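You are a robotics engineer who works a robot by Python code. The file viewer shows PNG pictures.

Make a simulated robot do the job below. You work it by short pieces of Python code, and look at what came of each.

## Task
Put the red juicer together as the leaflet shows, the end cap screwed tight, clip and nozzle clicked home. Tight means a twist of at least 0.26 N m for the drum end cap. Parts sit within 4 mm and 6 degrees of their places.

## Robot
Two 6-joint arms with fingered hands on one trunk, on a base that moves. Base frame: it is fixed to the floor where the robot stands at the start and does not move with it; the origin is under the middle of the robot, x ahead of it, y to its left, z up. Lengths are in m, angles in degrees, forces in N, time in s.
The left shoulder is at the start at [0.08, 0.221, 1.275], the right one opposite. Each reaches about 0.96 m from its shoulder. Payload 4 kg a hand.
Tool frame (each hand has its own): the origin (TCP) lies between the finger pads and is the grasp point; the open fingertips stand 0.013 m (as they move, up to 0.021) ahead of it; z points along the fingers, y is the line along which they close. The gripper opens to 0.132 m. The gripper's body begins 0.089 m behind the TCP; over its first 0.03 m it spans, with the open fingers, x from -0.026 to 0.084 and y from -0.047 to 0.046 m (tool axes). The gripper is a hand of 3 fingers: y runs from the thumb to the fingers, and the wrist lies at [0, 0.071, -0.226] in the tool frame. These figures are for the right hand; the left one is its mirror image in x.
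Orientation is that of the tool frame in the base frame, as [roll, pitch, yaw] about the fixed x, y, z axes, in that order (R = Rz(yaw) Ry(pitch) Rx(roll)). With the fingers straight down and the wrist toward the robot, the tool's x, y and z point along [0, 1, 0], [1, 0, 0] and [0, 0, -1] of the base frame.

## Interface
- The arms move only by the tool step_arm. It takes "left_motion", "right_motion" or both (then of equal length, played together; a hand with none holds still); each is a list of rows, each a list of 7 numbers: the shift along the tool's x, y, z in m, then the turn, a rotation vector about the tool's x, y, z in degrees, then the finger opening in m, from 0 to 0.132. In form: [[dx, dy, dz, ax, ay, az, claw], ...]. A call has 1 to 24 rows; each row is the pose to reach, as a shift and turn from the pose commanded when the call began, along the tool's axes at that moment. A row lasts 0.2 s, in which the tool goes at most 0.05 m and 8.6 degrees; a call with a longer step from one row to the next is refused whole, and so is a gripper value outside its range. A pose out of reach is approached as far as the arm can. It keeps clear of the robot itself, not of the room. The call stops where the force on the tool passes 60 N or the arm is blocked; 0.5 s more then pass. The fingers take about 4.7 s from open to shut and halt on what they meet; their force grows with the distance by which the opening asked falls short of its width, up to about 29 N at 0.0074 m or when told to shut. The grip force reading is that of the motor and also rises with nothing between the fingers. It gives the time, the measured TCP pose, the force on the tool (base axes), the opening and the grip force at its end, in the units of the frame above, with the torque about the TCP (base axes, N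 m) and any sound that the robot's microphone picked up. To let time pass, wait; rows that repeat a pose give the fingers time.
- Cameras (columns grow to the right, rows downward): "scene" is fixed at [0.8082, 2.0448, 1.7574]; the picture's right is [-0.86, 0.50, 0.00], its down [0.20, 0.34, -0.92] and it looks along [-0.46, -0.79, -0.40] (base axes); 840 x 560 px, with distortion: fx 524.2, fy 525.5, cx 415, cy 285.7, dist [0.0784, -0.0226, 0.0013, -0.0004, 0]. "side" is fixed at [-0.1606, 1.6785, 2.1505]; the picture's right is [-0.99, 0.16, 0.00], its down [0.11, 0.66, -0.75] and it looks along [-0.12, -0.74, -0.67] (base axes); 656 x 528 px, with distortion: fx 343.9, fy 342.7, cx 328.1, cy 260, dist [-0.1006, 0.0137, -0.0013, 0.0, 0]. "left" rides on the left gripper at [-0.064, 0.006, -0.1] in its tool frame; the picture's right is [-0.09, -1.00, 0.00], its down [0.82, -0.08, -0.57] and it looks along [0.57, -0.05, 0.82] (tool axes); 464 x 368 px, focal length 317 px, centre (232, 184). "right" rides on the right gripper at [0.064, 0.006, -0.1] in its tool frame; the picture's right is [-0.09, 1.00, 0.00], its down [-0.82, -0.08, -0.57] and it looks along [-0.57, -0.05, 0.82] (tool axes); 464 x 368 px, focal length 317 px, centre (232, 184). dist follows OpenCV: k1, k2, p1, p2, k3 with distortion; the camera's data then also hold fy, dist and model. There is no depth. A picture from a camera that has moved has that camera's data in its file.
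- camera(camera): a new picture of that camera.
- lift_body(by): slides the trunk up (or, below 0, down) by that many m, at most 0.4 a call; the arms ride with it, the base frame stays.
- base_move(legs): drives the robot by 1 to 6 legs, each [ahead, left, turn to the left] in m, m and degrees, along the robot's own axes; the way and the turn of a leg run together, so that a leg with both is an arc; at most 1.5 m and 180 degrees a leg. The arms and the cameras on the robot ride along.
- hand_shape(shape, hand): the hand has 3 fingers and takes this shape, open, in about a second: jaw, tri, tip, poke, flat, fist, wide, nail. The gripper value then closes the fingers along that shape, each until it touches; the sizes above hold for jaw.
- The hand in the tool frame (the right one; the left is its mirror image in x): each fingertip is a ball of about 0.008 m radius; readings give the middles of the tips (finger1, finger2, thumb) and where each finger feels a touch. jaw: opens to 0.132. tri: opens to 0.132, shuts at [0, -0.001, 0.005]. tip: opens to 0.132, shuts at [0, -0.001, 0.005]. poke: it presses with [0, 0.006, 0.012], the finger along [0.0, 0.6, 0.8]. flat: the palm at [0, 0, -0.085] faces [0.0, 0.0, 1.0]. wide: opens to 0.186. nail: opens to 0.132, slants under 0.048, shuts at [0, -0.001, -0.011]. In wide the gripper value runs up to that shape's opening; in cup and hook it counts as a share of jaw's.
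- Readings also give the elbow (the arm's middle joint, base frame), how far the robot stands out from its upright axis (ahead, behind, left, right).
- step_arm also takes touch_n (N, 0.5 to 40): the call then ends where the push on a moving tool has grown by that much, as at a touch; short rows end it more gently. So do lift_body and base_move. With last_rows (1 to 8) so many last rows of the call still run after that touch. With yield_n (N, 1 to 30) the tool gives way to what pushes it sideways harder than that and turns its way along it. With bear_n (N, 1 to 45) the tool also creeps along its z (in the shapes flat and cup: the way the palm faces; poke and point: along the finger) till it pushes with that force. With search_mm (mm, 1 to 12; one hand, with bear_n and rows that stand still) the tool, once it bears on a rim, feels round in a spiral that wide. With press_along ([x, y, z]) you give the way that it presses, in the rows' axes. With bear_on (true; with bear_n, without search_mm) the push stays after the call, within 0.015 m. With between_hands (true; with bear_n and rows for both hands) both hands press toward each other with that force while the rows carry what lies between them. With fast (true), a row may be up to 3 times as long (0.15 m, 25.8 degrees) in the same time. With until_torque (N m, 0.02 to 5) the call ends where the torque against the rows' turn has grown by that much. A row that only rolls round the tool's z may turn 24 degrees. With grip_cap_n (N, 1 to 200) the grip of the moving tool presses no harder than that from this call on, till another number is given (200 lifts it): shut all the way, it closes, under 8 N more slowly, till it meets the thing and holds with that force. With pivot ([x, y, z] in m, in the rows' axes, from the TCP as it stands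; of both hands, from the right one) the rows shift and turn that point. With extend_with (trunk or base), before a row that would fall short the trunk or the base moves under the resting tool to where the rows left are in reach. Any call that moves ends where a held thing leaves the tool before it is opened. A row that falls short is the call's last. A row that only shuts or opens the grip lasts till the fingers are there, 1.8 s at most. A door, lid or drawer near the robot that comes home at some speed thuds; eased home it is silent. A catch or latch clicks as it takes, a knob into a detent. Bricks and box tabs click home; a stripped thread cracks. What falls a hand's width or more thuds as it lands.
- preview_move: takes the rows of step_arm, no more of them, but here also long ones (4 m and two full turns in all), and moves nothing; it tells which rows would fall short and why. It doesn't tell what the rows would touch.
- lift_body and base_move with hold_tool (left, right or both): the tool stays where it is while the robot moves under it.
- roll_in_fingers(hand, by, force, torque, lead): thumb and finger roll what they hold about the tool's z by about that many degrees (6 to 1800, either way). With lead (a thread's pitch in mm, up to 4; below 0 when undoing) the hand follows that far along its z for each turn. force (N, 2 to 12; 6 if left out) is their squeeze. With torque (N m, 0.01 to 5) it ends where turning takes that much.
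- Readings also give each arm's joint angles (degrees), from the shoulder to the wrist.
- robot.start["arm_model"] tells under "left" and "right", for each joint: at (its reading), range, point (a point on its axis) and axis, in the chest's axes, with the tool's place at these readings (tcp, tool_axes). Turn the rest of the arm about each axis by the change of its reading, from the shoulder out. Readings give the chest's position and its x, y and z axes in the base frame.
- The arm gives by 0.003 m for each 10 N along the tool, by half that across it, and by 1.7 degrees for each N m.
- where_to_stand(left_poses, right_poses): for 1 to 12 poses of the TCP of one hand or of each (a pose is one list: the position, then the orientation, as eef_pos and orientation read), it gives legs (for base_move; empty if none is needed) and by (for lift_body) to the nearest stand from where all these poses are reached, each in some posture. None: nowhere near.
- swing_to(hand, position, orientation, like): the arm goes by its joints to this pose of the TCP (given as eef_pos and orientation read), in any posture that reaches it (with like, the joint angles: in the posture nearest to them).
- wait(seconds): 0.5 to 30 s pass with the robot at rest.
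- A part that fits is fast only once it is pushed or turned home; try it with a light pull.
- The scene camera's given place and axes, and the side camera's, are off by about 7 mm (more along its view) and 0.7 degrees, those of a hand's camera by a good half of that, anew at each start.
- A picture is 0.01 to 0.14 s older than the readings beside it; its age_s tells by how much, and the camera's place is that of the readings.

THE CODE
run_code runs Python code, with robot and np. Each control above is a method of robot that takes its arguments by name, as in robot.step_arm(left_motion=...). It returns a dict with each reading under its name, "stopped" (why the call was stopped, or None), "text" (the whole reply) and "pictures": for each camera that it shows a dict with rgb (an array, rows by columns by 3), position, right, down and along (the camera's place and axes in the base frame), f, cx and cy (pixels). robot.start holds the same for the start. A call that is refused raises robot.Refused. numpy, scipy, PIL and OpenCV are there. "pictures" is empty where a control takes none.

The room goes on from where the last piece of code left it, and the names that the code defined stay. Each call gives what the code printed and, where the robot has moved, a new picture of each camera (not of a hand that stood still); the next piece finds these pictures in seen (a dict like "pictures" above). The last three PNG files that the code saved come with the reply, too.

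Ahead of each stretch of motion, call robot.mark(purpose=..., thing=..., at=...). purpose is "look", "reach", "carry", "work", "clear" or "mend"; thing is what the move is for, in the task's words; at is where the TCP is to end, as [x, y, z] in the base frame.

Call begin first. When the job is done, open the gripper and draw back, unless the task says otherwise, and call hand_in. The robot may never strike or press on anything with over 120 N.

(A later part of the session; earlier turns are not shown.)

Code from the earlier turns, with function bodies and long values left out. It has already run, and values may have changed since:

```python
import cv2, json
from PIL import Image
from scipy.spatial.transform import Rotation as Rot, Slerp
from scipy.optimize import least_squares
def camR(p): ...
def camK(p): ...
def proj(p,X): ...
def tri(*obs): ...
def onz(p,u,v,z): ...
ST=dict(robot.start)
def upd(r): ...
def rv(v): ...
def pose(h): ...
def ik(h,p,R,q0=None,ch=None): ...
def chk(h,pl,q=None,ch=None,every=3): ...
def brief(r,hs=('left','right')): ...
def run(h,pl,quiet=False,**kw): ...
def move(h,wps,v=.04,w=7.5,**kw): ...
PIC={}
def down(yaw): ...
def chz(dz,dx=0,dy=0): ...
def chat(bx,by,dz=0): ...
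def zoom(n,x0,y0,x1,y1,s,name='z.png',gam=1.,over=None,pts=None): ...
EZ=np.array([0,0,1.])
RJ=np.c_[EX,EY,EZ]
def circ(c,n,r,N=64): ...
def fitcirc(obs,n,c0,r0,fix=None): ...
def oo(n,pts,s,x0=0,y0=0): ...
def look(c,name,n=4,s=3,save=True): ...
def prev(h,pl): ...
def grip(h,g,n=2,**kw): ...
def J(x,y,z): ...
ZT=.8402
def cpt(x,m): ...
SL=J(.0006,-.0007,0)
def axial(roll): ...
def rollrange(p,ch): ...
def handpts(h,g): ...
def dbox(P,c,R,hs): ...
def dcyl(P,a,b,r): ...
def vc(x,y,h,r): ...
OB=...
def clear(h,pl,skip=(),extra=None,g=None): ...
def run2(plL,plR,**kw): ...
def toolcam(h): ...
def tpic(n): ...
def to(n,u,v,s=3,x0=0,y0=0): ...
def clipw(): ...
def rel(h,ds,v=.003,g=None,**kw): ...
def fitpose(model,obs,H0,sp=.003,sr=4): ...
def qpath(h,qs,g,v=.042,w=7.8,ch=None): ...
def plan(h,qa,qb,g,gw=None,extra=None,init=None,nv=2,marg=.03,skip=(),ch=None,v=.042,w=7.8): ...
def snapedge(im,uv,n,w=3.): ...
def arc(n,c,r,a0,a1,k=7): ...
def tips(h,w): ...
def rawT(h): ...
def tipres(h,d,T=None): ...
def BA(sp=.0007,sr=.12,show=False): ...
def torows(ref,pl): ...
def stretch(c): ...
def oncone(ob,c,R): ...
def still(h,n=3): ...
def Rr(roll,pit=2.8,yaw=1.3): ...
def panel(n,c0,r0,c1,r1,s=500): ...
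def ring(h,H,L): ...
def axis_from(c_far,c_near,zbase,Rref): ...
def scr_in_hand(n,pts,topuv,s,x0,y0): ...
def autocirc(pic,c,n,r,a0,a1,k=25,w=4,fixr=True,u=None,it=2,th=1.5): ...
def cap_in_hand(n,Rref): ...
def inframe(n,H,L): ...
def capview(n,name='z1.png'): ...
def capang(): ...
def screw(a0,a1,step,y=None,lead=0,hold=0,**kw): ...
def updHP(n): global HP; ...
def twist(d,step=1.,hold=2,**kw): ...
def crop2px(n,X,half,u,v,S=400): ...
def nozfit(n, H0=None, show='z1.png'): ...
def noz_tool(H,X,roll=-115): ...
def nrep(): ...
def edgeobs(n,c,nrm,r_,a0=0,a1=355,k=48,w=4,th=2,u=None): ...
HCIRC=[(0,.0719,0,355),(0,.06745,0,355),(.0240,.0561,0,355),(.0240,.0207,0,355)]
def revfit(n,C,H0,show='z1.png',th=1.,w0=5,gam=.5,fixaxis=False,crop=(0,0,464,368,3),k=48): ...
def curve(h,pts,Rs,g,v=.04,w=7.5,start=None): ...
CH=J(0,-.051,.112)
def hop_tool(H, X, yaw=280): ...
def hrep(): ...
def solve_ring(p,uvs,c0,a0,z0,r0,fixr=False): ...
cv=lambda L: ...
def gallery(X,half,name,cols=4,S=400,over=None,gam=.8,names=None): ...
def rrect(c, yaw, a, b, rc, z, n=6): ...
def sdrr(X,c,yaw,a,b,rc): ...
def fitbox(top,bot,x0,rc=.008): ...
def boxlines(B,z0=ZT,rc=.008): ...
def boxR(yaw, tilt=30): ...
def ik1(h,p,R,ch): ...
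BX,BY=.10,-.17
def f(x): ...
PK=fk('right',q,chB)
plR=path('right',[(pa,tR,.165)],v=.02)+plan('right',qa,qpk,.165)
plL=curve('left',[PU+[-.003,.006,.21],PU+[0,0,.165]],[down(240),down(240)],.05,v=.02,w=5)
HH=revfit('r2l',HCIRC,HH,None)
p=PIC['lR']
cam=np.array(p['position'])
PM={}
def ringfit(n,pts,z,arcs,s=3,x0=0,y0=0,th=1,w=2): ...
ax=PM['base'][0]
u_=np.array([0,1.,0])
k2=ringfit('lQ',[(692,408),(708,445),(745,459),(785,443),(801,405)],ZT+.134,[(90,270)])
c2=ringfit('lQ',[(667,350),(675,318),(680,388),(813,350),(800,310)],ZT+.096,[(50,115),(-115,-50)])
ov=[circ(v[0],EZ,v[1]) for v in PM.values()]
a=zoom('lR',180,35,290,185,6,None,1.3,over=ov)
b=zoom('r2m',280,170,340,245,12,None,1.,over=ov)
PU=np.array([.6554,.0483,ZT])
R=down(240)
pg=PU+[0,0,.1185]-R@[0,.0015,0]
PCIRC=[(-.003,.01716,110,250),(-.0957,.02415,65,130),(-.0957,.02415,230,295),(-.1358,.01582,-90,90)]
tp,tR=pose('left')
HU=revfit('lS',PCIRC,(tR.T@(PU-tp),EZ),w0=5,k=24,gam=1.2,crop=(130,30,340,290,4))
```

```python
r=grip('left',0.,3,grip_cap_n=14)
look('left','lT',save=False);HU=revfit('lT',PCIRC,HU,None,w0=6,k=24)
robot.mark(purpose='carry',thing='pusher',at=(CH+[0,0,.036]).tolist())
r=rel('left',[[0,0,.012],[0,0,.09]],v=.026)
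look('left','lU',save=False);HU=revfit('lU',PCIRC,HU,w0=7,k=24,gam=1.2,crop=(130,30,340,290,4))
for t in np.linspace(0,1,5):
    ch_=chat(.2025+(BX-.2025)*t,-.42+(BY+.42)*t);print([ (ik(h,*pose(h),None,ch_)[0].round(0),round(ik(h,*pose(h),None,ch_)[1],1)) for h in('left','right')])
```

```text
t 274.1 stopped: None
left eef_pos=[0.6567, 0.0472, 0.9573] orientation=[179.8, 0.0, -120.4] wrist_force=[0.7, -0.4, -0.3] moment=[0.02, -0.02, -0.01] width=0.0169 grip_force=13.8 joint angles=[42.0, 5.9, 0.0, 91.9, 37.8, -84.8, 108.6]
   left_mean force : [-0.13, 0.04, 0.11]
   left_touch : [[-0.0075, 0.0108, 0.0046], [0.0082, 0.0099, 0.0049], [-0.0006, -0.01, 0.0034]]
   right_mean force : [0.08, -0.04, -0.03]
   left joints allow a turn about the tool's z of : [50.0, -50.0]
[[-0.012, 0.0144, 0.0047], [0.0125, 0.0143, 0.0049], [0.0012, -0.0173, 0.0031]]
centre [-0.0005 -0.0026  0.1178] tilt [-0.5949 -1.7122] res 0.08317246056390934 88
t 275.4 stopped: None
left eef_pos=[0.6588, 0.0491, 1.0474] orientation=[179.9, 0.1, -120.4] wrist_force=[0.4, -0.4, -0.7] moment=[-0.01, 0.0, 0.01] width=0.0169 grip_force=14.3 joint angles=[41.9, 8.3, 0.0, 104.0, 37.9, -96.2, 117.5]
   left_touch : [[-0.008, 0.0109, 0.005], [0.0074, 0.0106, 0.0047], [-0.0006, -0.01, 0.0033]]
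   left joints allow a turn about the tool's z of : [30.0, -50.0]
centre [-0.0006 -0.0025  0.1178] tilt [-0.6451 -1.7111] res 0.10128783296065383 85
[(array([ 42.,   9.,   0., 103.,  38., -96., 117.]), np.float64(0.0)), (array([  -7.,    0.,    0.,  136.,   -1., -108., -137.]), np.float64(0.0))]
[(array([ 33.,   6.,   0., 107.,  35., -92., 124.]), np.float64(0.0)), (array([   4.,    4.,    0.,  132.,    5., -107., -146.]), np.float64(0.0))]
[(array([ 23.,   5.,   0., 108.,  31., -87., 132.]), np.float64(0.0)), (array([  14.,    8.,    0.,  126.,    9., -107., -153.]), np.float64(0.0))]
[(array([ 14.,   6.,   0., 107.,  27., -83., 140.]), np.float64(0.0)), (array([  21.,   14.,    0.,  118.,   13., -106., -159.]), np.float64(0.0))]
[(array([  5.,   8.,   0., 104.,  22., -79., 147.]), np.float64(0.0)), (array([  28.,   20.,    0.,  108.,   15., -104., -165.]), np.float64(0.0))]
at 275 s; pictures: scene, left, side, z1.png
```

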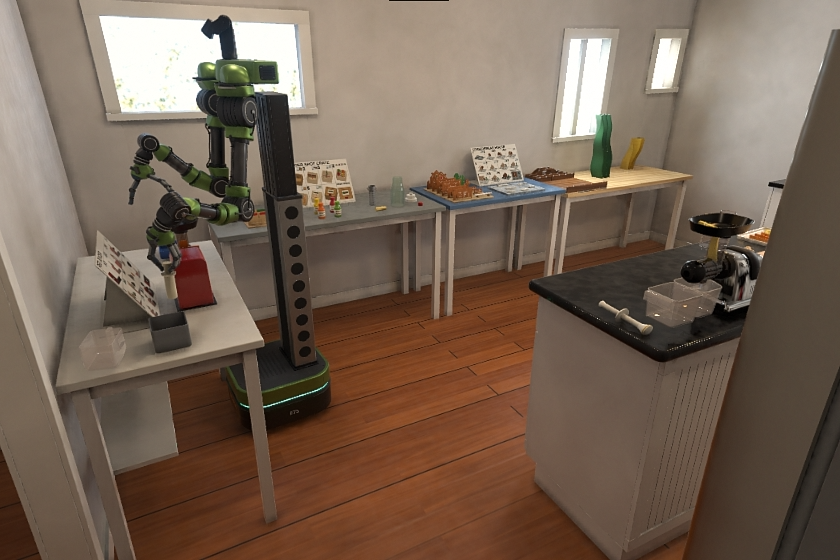

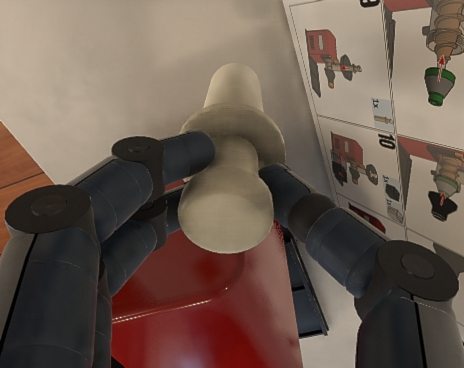

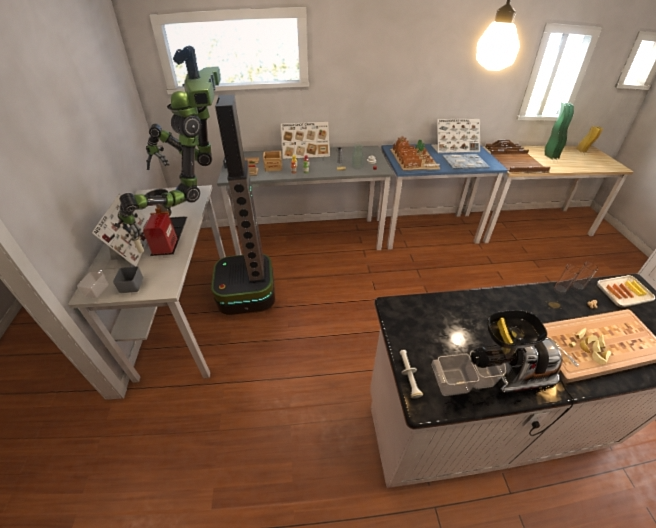

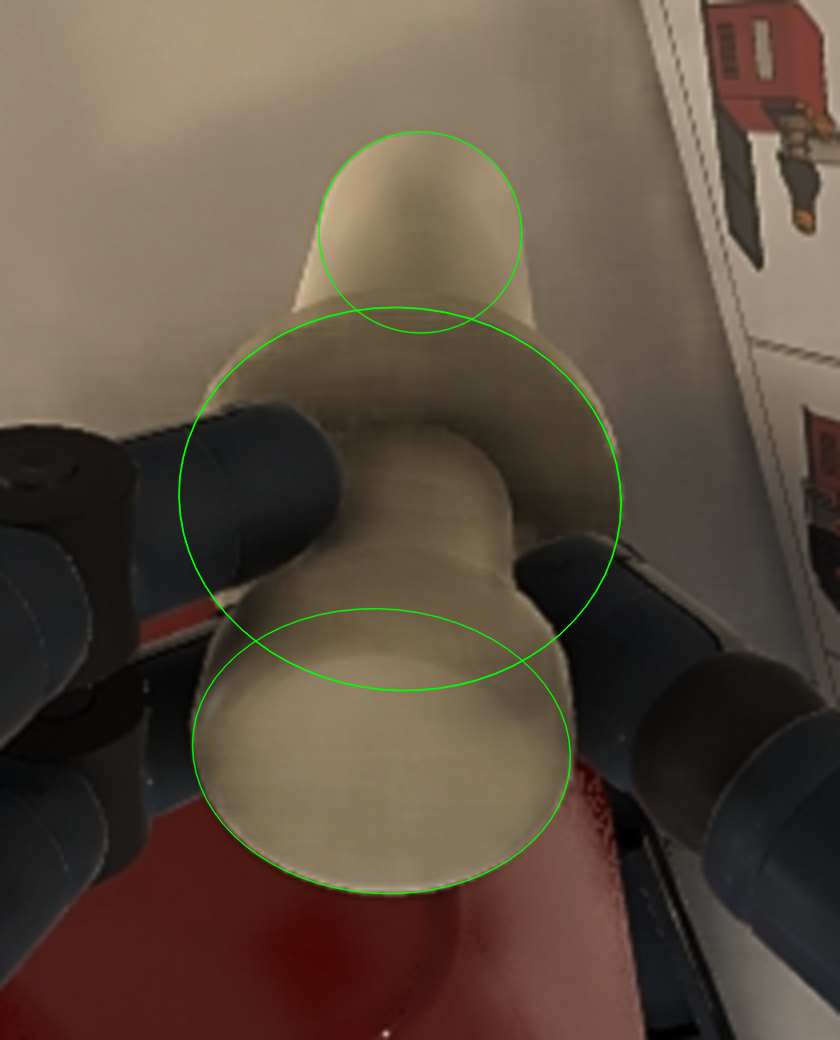

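```python
b=ST['robot x, y, heading']
r=upd(robot.base_move(legs=[[BX-b[0],BY-b[1],0]],hold_tool='both'));brief(r);print(r['robot x, y, heading'],r['chest position'],r['trunk travel left (down, up)'])
def pu_tool(H,X,yaw=208):
    R=down(yaw)@Rot.align_vectors([EZ],[H[1]])[0].as_matrix();return np.array(X)-R@H[0],R
HF=J(0,-.0508,.0981+.0237)   # hopper floor centre
pb,Rb=pu_tool(HU,HF+[0,0,.008]);OB.pop('pusher',None)
zt=HF[2]+.024+.013+.118
pl=curve('left',[[.645,.015,1.18],[.61,-.085,zt-.004],[.588,-.15,zt+.002],[pb[0]+.006,pb[1]+.018,zt-.008],pb],[None,None,Rb,Rb,Rb],0.,v=.034)
exP=np.array([[0,0,z,.018] for z in(.04,.06,.08,.1)]+[[.014*np.cos(a),.014*np.sin(a),.114,.004] for a in np.radians(np.arange(0,360,60))])
clear('left',pl[:-2],extra=exP);chk('left',pl,every=2);chk('left',pl,ch=chz(.035),every=2);prev('left',pl)
```

```text
t 281.5 stopped: None
left eef_pos=[0.6603, 0.0458, 1.0485] orientation=[-179.9, 0.0, -120.4] wrist_force=[-0.3, -0.3, -0.3] moment=[-0.01, -0.03, 0.02] width=0.0181 grip_force=14.0 joint angles=[4.6, 7.5, 0.0, 105.1, 22.2, -78.6, 147.4]
right eef_pos=[0.6214, -0.5429, 1.1663] orientation=[162.0, 18.3, -122.2] wrist_force=[-0.7, 0.1, 0.1] moment=[-0.01, -0.05, 0.0] width=0.1652 grip_force=0.1 joint angles=[28.0, 20.0, 0.0, 109.1, 15.8, -104.2, -164.9]
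   left_touch : [[-0.0078, 0.01, 0.0048], [0.0083, 0.0091, 0.0047], [0.0009, -0.0102, 0.0031]]
[0.0993, -0.1688, -0.3] [0.1038, -0.1717, 1.5445] [-0.797, 0.043]
left 11 rows; clearance {'body': (0.023, 3), 'chute': (0.05, 10), 'hopper': (0.014, 10)}
0 [0.658 0.044 1.081] [  5.  10.   0. 108.  23. -85. 147.] err0.0 dq6 elb [0.28 0.06 1.18] wr [0.6  0.08 1.31]
2 [0.651 0.029 1.144] [  3.  14.   0. 114.  26. -96. 148.] err0.0 dq6 elb [0.31 0.06 1.19] wr [0.6  0.07 1.37]
4 [0.64  0.002 1.203] [   0.   18.    0.  119.   28. -106.  150.] err0.0 dq5 elb [0.33 0.05 1.2 ] wr [0.59 0.05 1.43]
6 [ 0.624 -0.042  1.248] [  -5.   23.    0.  123.   30. -113.  154.] err0.0 dq3 elb [0.36 0.03 1.21] wr [0.58 0.01 1.48]
7 [ 0.615 -0.069  1.264] [  -9.   24.    0.  124.   30. -115.  156.] err2.1 dq4 elb [0.37 0.02 1.22] wr [ 0.58 -0.01  1.49]
8 [ 0.605 -0.099  1.271] [ -13.   25.    0.  125.   30. -115.  157.] err5.2 dq4 elb [0.37 0.01 1.22] wr [ 0.57 -0.04  1.49]
9 [ 0.594 -0.131  1.274] [ -17.   25.    0.  125.   29. -115.  158.] err5.8 dq4 elb [ 0.36 -0.01  1.22] wr [ 0.56 -0.07  1.5 ]
10 [ 0.584 -0.161  1.274] [ -22.   26.    0.  124.   27. -115.  159.] err3.6 dq4 elb [ 0.36 -0.02  1.22] wr [ 0.55 -0.1   1.5 ]
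12 [ 0.567 -0.213  1.243] [ -29.   23.    0.  121.   21. -110.  161.] err0.0 dq4 elb [ 0.34 -0.04  1.22] wr [ 0.54 -0.16  1.47]
0 [0.658 0.044 1.081] [  5.   8.   0. 104.  24. -79. 145.] err0.0 dq3 elb [0.27 0.06 1.21] wr [0.6  0.08 1.31]
2 [0.651 0.029 1.144] [  3.  11.   0. 111.  26. -91. 145.] err0.0 dq6 elb [0.29 0.05 1.22] wr [0.6  0.07 1.37]
4 [0.64  0.002 1.203] [   0.   15.    0.  117.   28. -101.  147.] err0.0 dq5 elb [0.31 0.05 1.23] wr [0.59 0.05 1.43]
6 [ 0.624 -0.042  1.248] [  -5.   19.    0.  121.   29. -108.  151.] err0.0 dq3 elb [0.34 0.03 1.24] wr [0.58 0.01 1.48]
8 [ 0.605 -0.099  1.271] [ -13.   21.    0.  123.   28. -112.  154.] err0.0 dq4 elb [0.35 0.01 1.24] wr [ 0.57 -0.04  1.5 ]
10 [ 0.584 -0.161  1.274] [ -22.   22.    0.  122.   26. -111.  157.] err0.0 dq4 elb [ 0.34 -0.02  1.25] wr [ 0.56 -0.1   1.5 ]
12 [ 0.567 -0.213  1.243] [ -29.   19.    0.  120.   21. -104.  159.] err0.0 dq4 elb [ 0.32 -0.03  1.24] wr [ 0.54 -0.16  1.47]
left hand would fall short: row 9, 10, 11 (row 9: joint 5 at its end (1 is at the shoulder); short by 0.021 m and 2.0 degrees; another posture of the arm reaches the last pose; with extend_with the robot looks for a place from which the rows are in reach)
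left fingertips at the last pose, as now bent (base frame): [[0.571, -0.192, 1.238], [0.55, -0.204, 1.238], [0.575, -0.226, 1.239]]
at 282 s; pictures: scene, right, left, side
```

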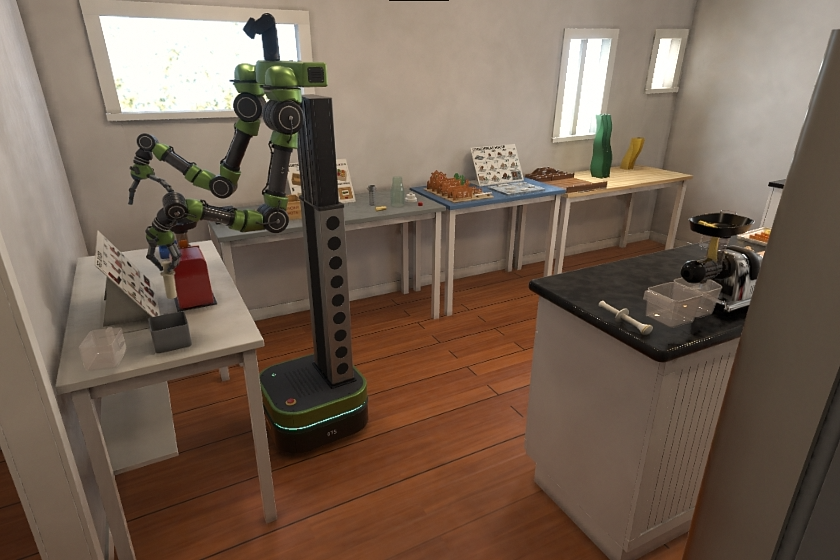

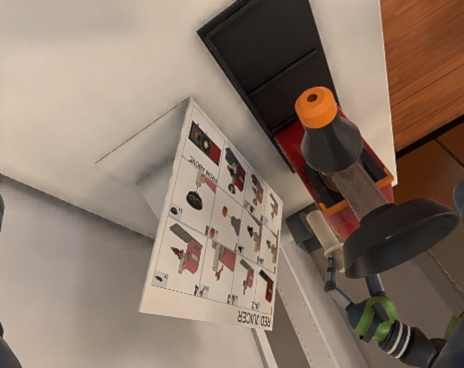

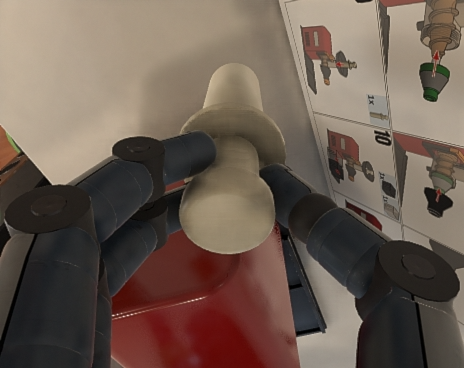

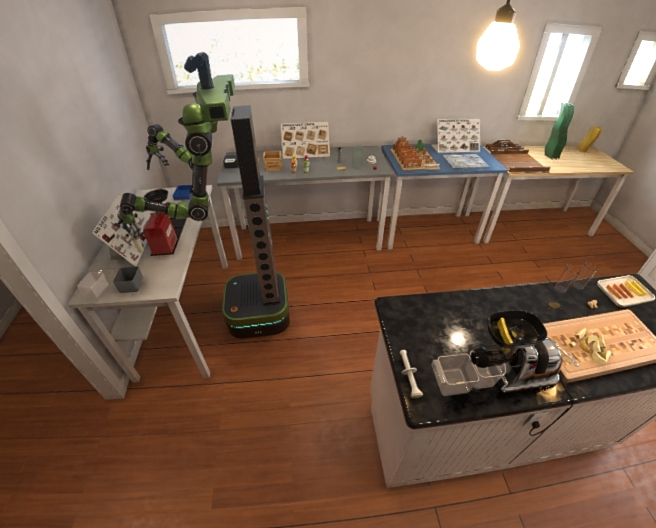

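```python
def lean(az,deg): return rv(np.array([np.sin(np.radians(az)),-np.cos(np.radians(az)),0])*deg)
print(lean(-15,7)@[0,0,-1])
pl=curve('left',[[.648,.022,1.18],[.61,-.08,zt-.002],[.583,-.15,zt+.002],[pb[0]-.002,pb[1]+.018,zt-.010],pb],[lean(0,4)@down(228),lean(-8,8)@down(215),lean(-18,8)@Rb,lean(-25,5)@Rb,Rb],0.,v=.032)
clear('left',pl[:-2],extra=exP);chk('left',pl,every=2);t_=robot.preview_move(left_motion=torows(pose('left'),pl))['text'];print(t_)
if 'every row is in reach' in t_:
    r=run('left',pl)
    look('left','lV');look('right','r2n',save=False);HU=revfit('lV',PCIRC,HU,None,w0=4,k=24)
    def urep():
        tp,tR=pose('left');print('pusher end in J',RJ.T@(tp+tR@HU[0]-SL),'axis',np.degrees(RJ.T@tR@HU[1])[:2],'F',RJ.T@ST['left_wrist_force'],'M',RJ.T@ST['left_moment'])
    urep();tp,tR=pose('left')
    HV=revfit('lV',HCIRC[:3],(tR.T@(HF+[0,0,.024]-tp),tR.T@-EZ),w0=6,gam=.6,crop=(100,0,370,220,5));print('hopper floor',RJ.T@(tp+tR@(HV[0]+.024*HV[1])-SL),np.degrees(RJ.T@tR@HV[1])[:2])
```

```text
[ 0.1177 -0.0315 -0.9925]
left 12 rows; clearance {'body': (0.029, 3), 'chute': (0.049, 11), 'hopper': (0.013, 11)}
0 [0.659 0.044 1.08 ] [  5.   9.   0. 108.  23. -83. 147.] err0.0 dq5 elb [0.28 0.06 1.18] wr [0.6  0.08 1.3 ]
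2 [0.654 0.034 1.14 ] [  4.  12.   0. 116.  26. -92. 147.] err0.0 dq5 elb [0.29 0.06 1.19] wr [0.59 0.08 1.36]
4 [0.644 0.013 1.198] [   2.   15.    0.  122.   29. -101.  147.] err0.0 dq4 elb [0.32 0.05 1.19] wr [0.58 0.06 1.42]
6 [ 0.63  -0.026  1.243] [  -3.   18.    0.  127.   29. -107.  151.] err0.0 dq3 elb [0.33 0.04 1.2 ] wr [0.56 0.03 1.46]
8 [ 0.611 -0.078  1.27 ] [ -10.   20.    0.  131.   29. -110.  153.] err0.0 dq4 elb [0.34 0.02 1.21] wr [ 0.54 -0.02  1.49]
10 [ 0.589 -0.135  1.274] [ -18.   21.    0.  130.   27. -111.  155.] err0.0 dq4 elb [ 0.34 -0.01  1.21] wr [ 0.53 -0.07  1.49]
12 [ 0.566 -0.191  1.264] [ -27.   22.    0.  128.   23. -110.  160.] err0.0 dq4 elb [ 0.34 -0.03  1.21] wr [ 0.52 -0.13  1.49]
13 [ 0.567 -0.213  1.243] [ -29.   23.    0.  121.   21. -110.  161.] err0.0 dq7 elb [ 0.34 -0.04  1.22] wr [ 0.54 -0.16  1.47]
every row is in reach
left fingertips at the last pose, as now bent (base frame): [[0.571, -0.192, 1.238], [0.55, -0.204, 1.238], [0.575, -0.226, 1.239]]
t 285.7 stopped: None
left eef_pos=[0.5675, -0.2114, 1.2427] orientation=[178.3, -0.7, -152.1] wrist_force=[-0.3, -0.5, -0.2] moment=[0.0, 0.04, 0.01] width=0.0181 grip_force=14.2 joint angles=[-29.6, 22.8, 0.0, 121.9, 21.1, -109.7, 161.4]
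   left_touch : [[-0.0075, 0.0103, 0.0049], [0.008, 0.0099, 0.0052], [0.0001, -0.0113, 0.0033]]
   left joints allow a turn about the tool's z of : [20.0, -10.0]
centre [-0.0014 -0.0012  0.1158] tilt [-0.0448 -0.9448] res 0.20405790594813303 87
pusher end in J [-0.     -0.0479  0.1311] axis [-0.9518  0.3059] F [-0.2704 -0.5166 -0.2   ] M [-0.0023  0.0399  0.01  ]
centre [ 0.0005 -0.0043  0.1014] tilt [-0.606  -0.5773] res 0.10805600818235284 110
hopper floor [ 0.     -0.0514  0.1215] [-0.6624  0.911 ]
at 286 s; pictures: scene, left, side, lV.png, z1.png
```

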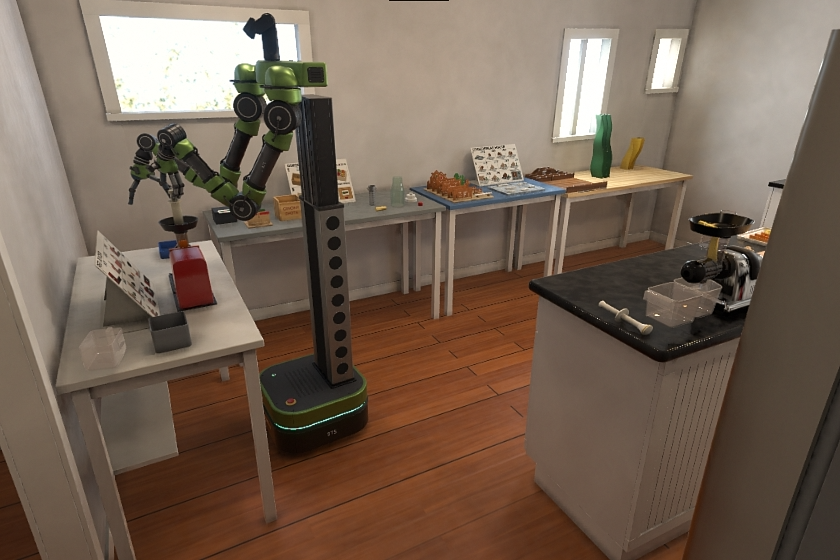

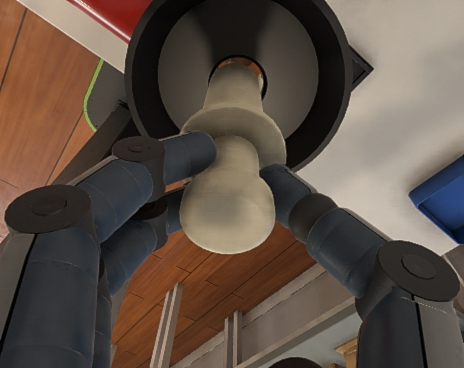

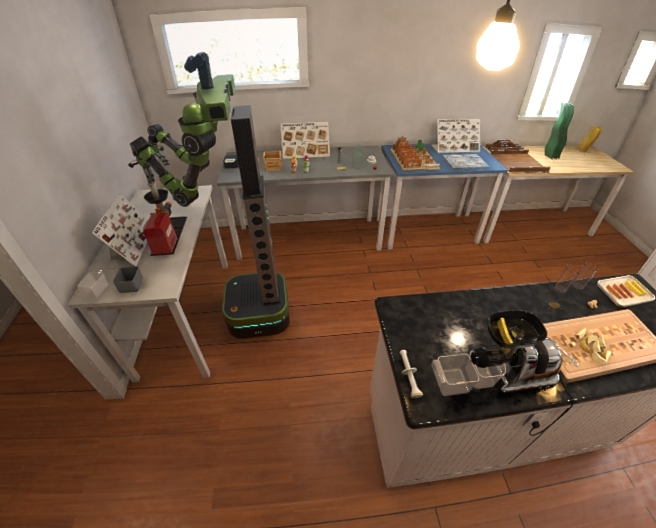

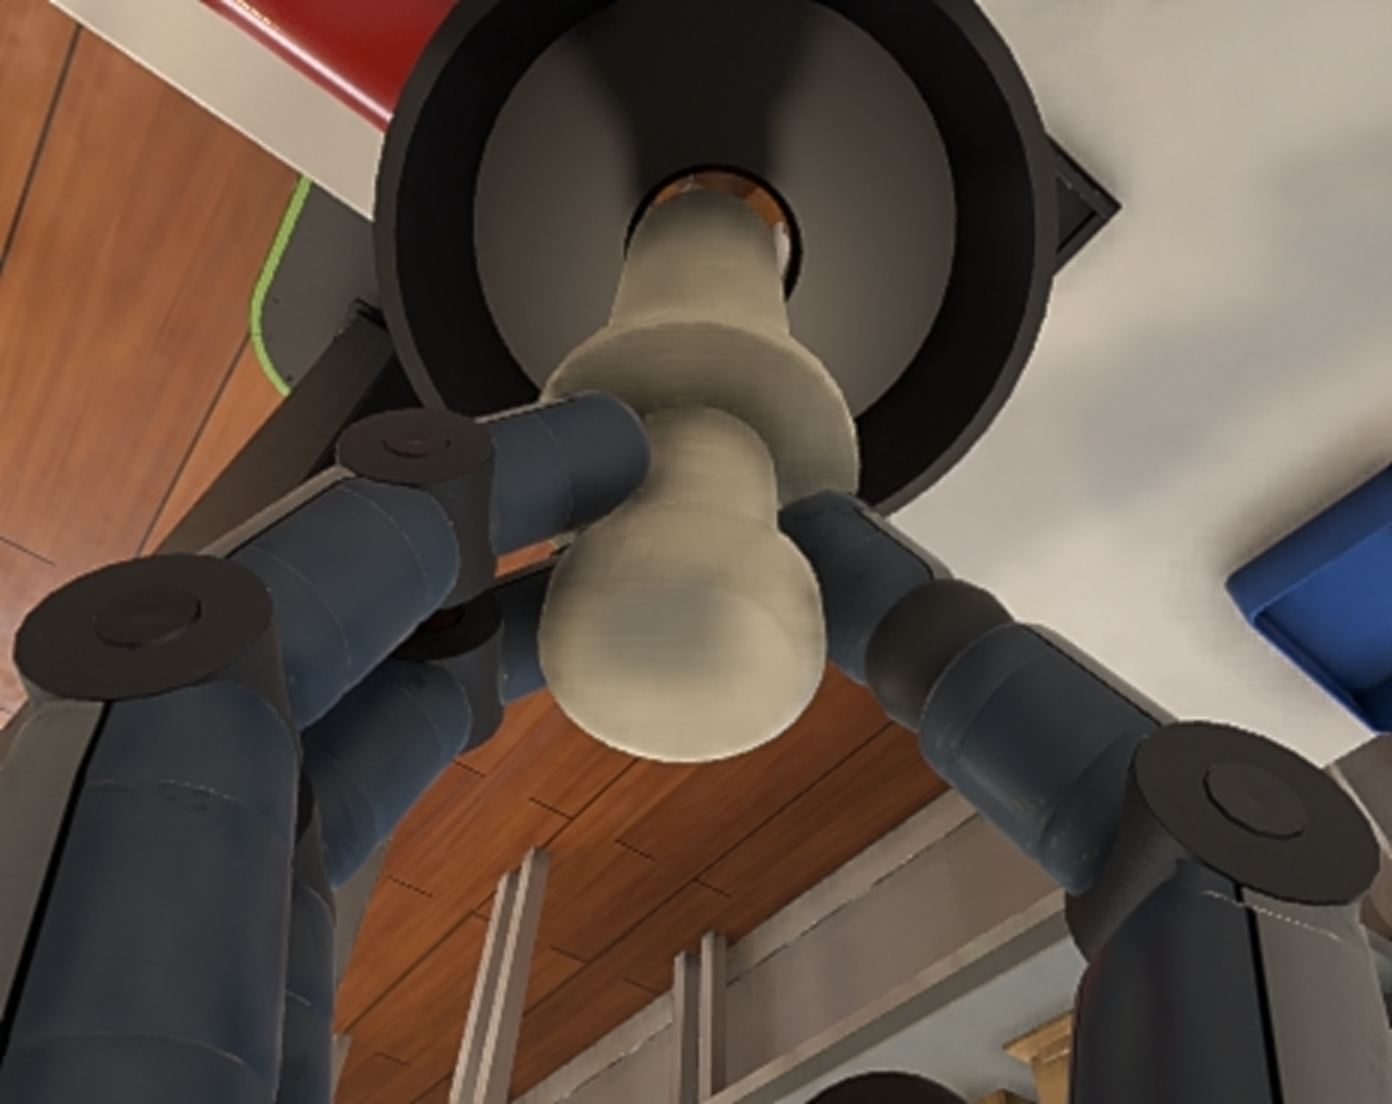

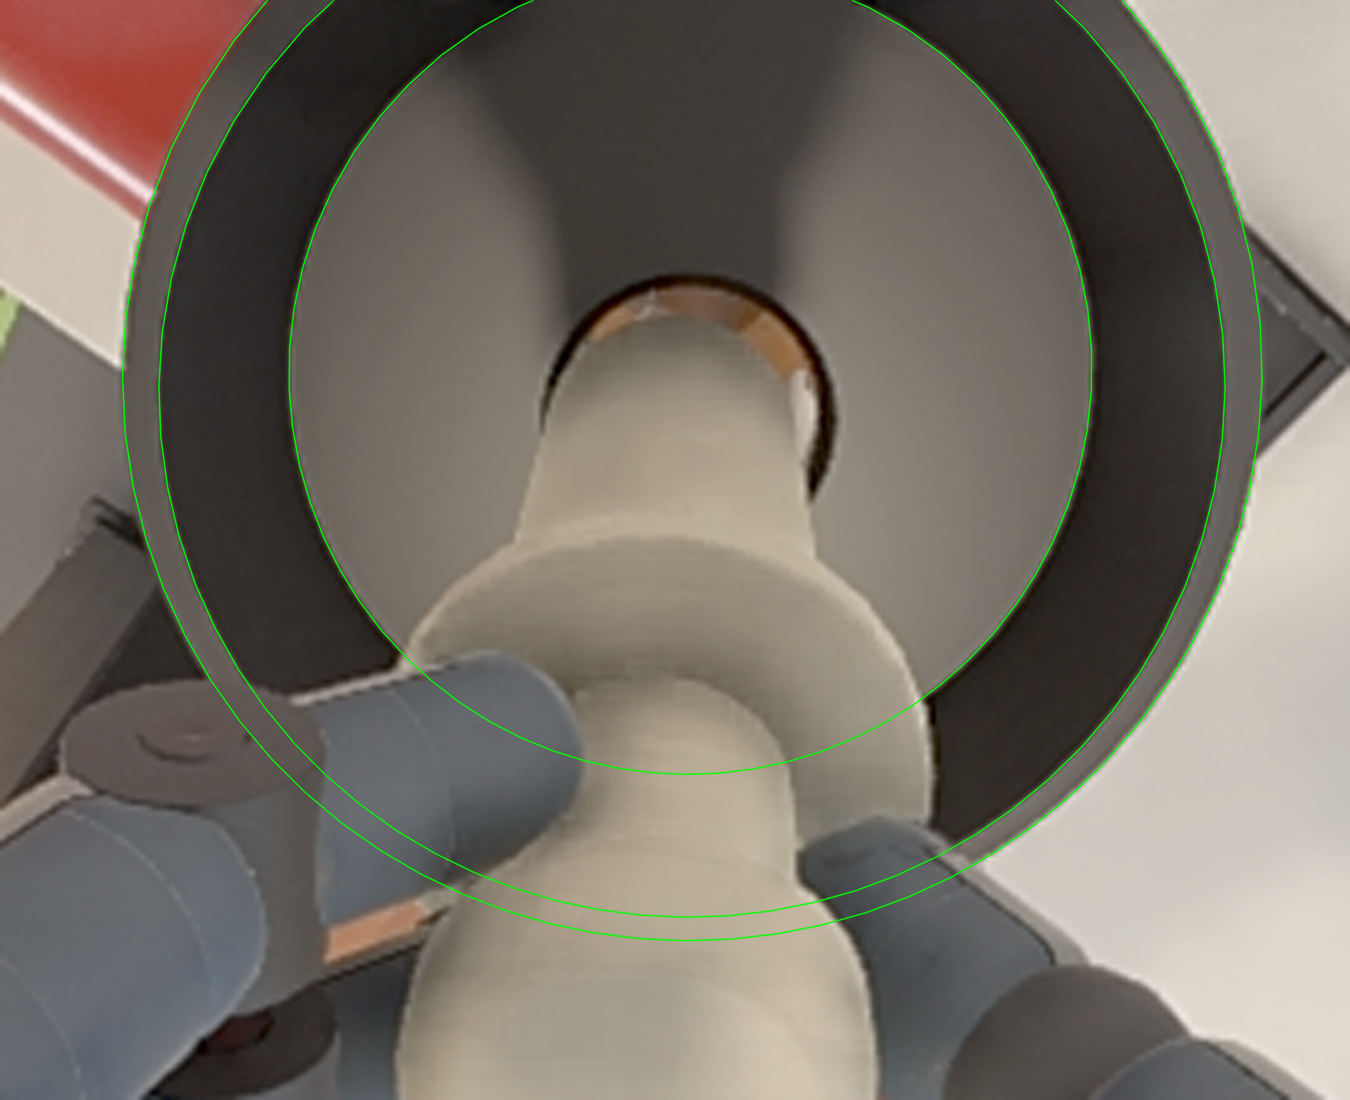

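```python
HU=revfit('lU',PCIRC,(np.array([-.0006,-.0025,.1178]),np.array([-.0113,-.0299,.9995])),None,w0=2,k=24);urep()
tp,tR=pose('left');d=RJ.T@tR@(HV[0]+.024*HV[1]-HU[0]);print(d)
r=move('left',[(tp+RJ@[d[0],d[1],-.004],tR,0.,.003),(tp+RJ@[d[0],d[1],-.02],tR,0.,.004),(tp+RJ@[d[0],d[1],-.106],tR,0.,.005)],touch_n=3)
look('left','lW');look('right','r2o');urep()
```

```text
centre [-0.0006 -0.0025  0.1178] tilt [-0.6267 -1.7063] res 0.10625677112883342 85
pusher end in J [-0.0001 -0.0494  0.1291] axis [-0.0592 -0.0437] F [-0.2704 -0.5166 -0.2   ] M [-0.0023  0.0399  0.01  ]
[ 0.0002 -0.002  -0.0076]
t 291.3 stopped: stopped in row 24 (left hand): the force on the tool changed by as much as was asked; the commanded pose now lies on the row's line, as far along as the tool got
left eef_pos=[0.5695, -0.2165, 1.141] orientation=[178.2, -0.7, -152.1] wrist_force=[-1.9, -0.1, 1.6] moment=[0.04, 0.0, 0.04] width=0.0188 grip_force=14.2 joint angles=[-29.8, 12.9, 0.0, 115.5, 19.8, -94.5, 155.8]
   left_touch : [[-0.0073, 0.0098, 0.0039], [0.008, 0.0101, 0.0043], [-0.0005, -0.0109, 0.0029]]
   left joints allow a turn about the tool's z of : [50.0, -20.0]
   stopped in row 24 (left hand) : the force on the tool changed by as much as was asked; the commanded pose now lies on the row's line, as far along as the tool got
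pusher end in J [ 0.0021 -0.0542  0.0274] axis [-0.111   0.0418] F [-1.8909 -0.2105  1.6   ] M [0.0399 0.0023 0.04  ]
at 291 s; pictures: scene, left, side, lW.png, r2o.png
```

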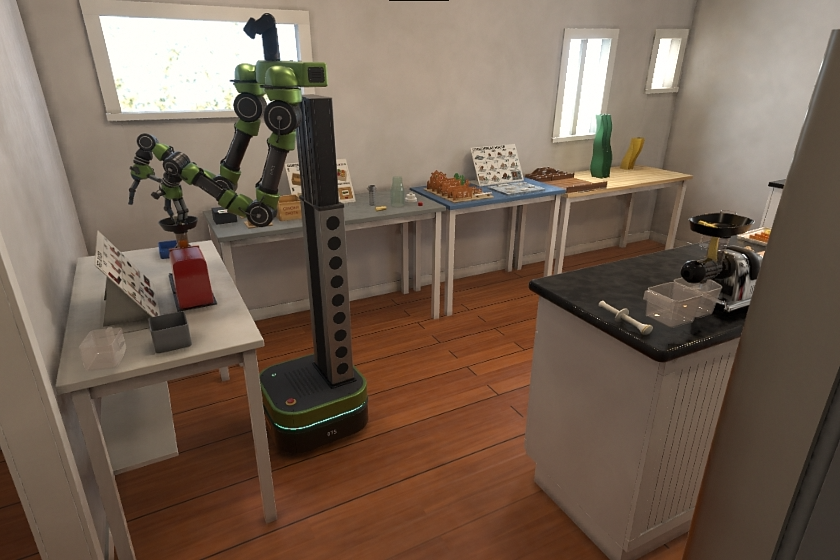

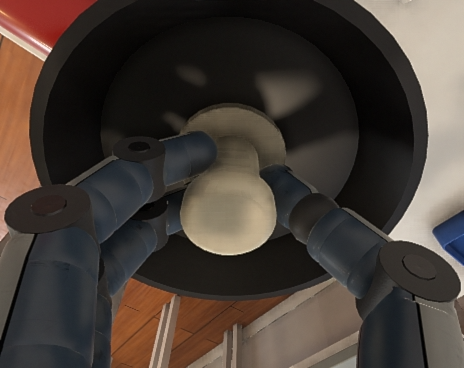

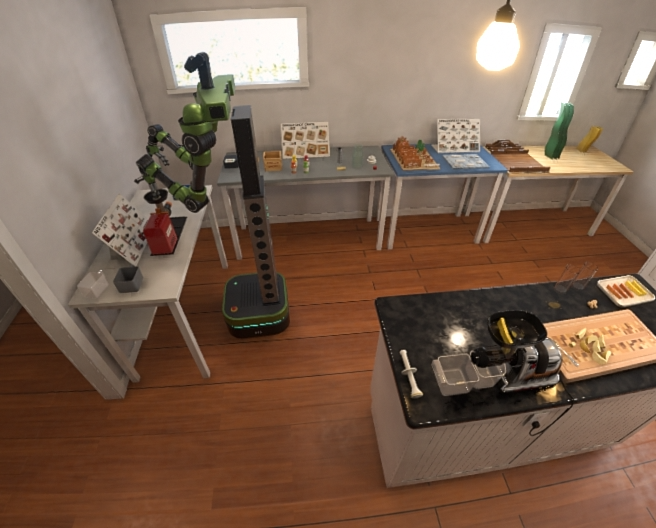

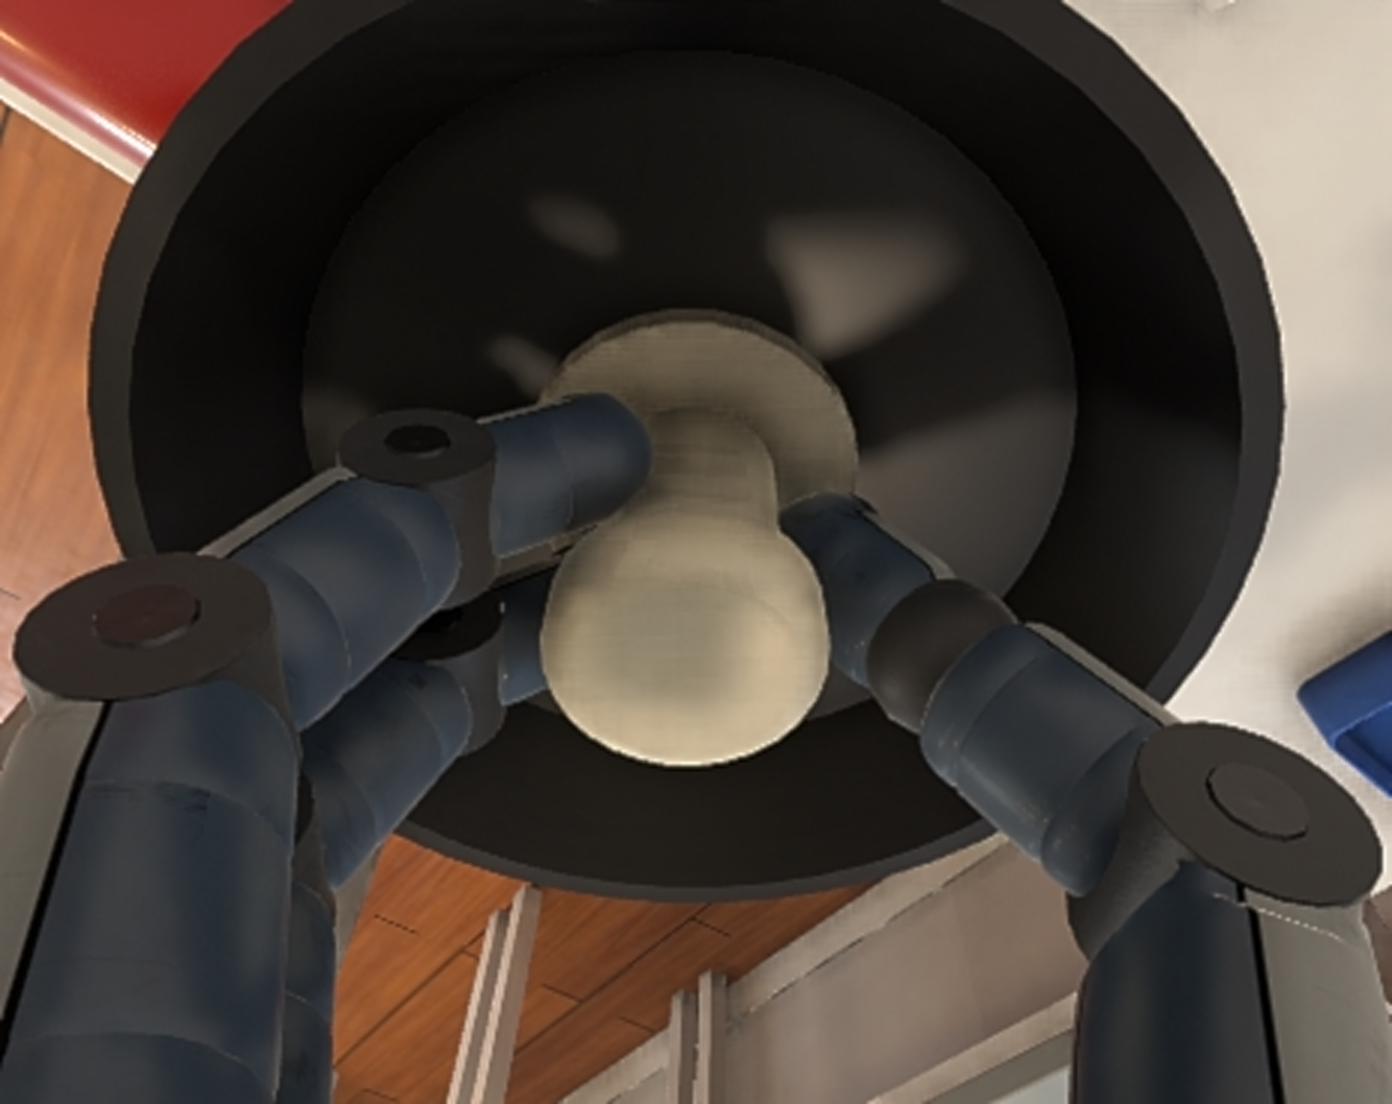

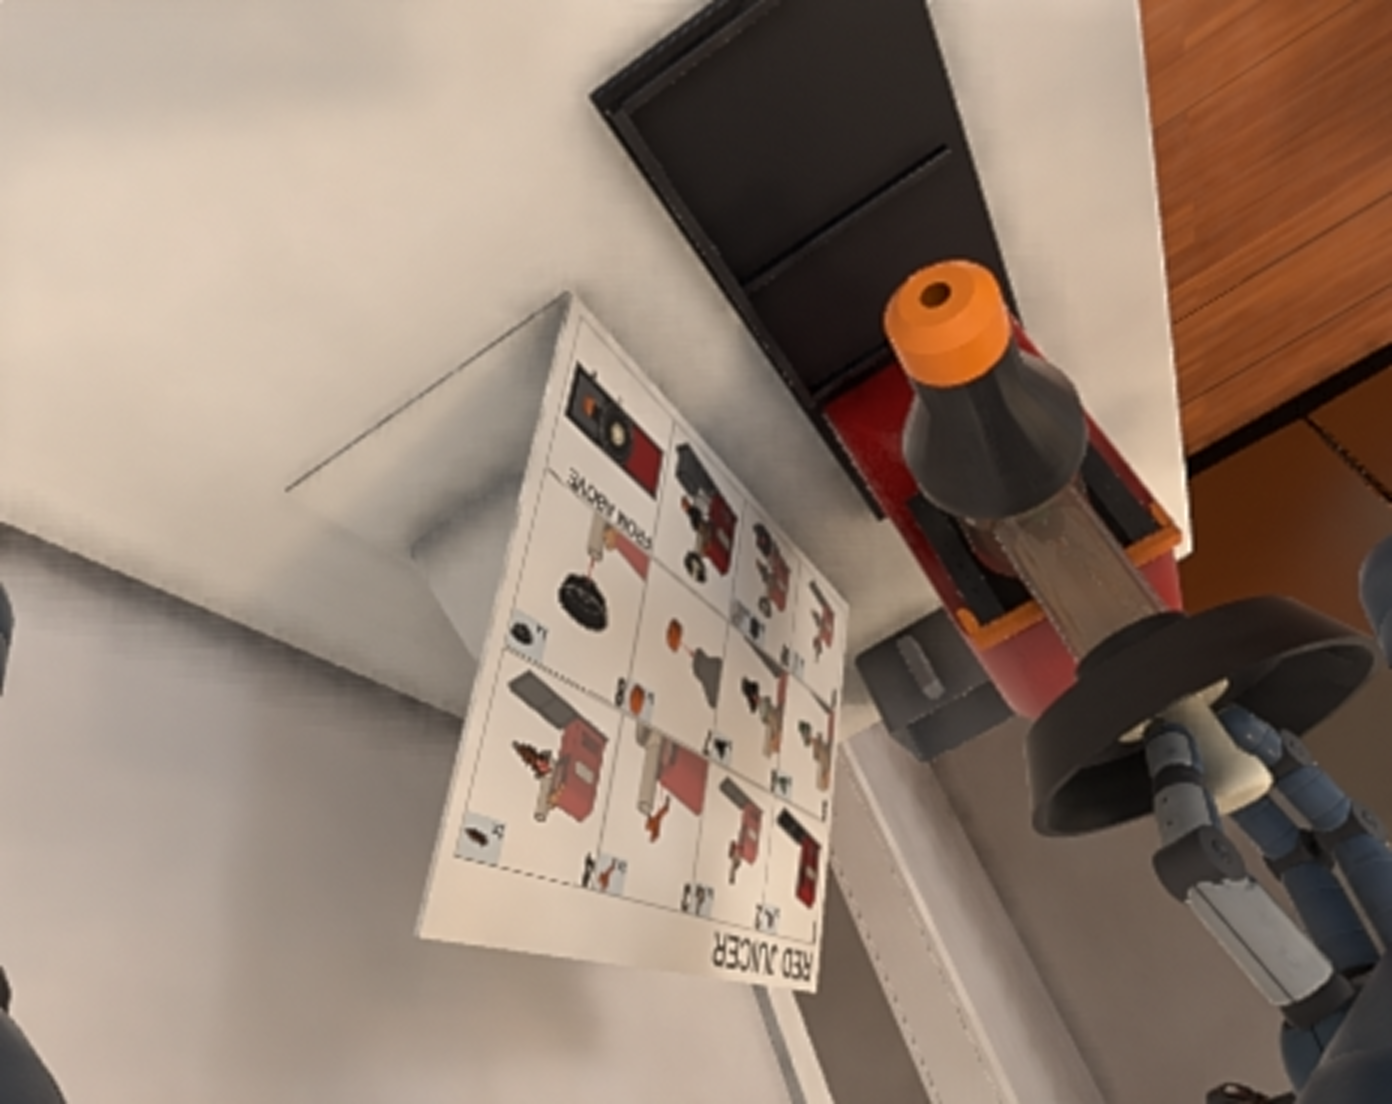

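```python
tp,tR=pose('left');HV=revfit('lW',HCIRC[:3],(tR.T@(HF+[0,0,.024]-tp),tR.T@-EZ),None,w0=8);print('inserted',HU[0][2]-HV[0][2]-.024)
def ortho(n,z,x0=-.1,x1=.09,y0=-.27,y1=.02,k=3000,gam=.45,grid=True):
    p=PIC[n] if isinstance(n,str) else n
    xs=np.arange(x0,x1,1/k);ys=np.arange(y1,y0,-1/k);X,Y=np.meshgrid(xs,ys)
    P=SL+np.c_[X.ravel(),Y.ravel(),np.full(X.size,z-SL[2])]@RJ.T
    Xc=(P-p['position'])@camR(p).T;K=camK(p);uv=(Xc@K.T);uv=(uv[:,:2]/np.maximum(uv[:,2:],1e-3)).reshape(*X.shape,2).astype(np.float32)
    im=cv2.remap(p['rgb'],uv[...,0],uv[...,1],cv2.INTER_CUBIC);im=np.ascontiguousarray((255*(im/255.)**gam).astype(np.uint8))
    if grid:
        for x in np.arange(np.ceil(x0*50)/50,x1,.02): u=int((x-x0)*k);cv2.line(im,(u,0),(u,10),(0,255,0),1);cv2.putText(im,'%d'%round(x*1000),(u-12,24),0,.4,(0,255,0),1)
        for y in np.arange(np.floor(y1*50)/50,y0,-.02): v=int((y1-y)*k);cv2.line(im,(0,v),(10,v),(0,255,0),1);cv2.putText(im,'%d'%round(y*1000),(12,v+4),0,.4,(0,255,0),1)
    if isinstance(n,str): cv2.putText(im,n,(60,55),0,.8,(0,255,0),2)
    return im
for n in('rA','rB','rE','rv','r2m','r1'): print(n,RJ.T@(np.array(PIC[n]['position'])-SL))
Image.fromarray(np.hstack([ortho(n,.854) for n in('rA','rB','rE')])).save('z1.png')
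Image.fromarray(np.hstack([ortho(n,.854) for n in('rv','r2m','ru')])).save('z2.png')
```

```text
centre [ 0.0014  0.002  -0.002 ] tilt [-2.938   0.1007] res 0.321750878791105 115
inserted 0.09584511495193193
rA [ 0.0155 -0.2037  0.2223]
rB [ 0.0288 -0.403   0.2219]
rE [ 0.0653 -0.4502  0.0591]
rv [-0.022  -0.3003  0.0579]
r2m [ 0.0475 -0.4633  0.2393]
r1 [0.0087 0.0148 0.2698]
at 291 s; pictures: z1.png, z2.png
```

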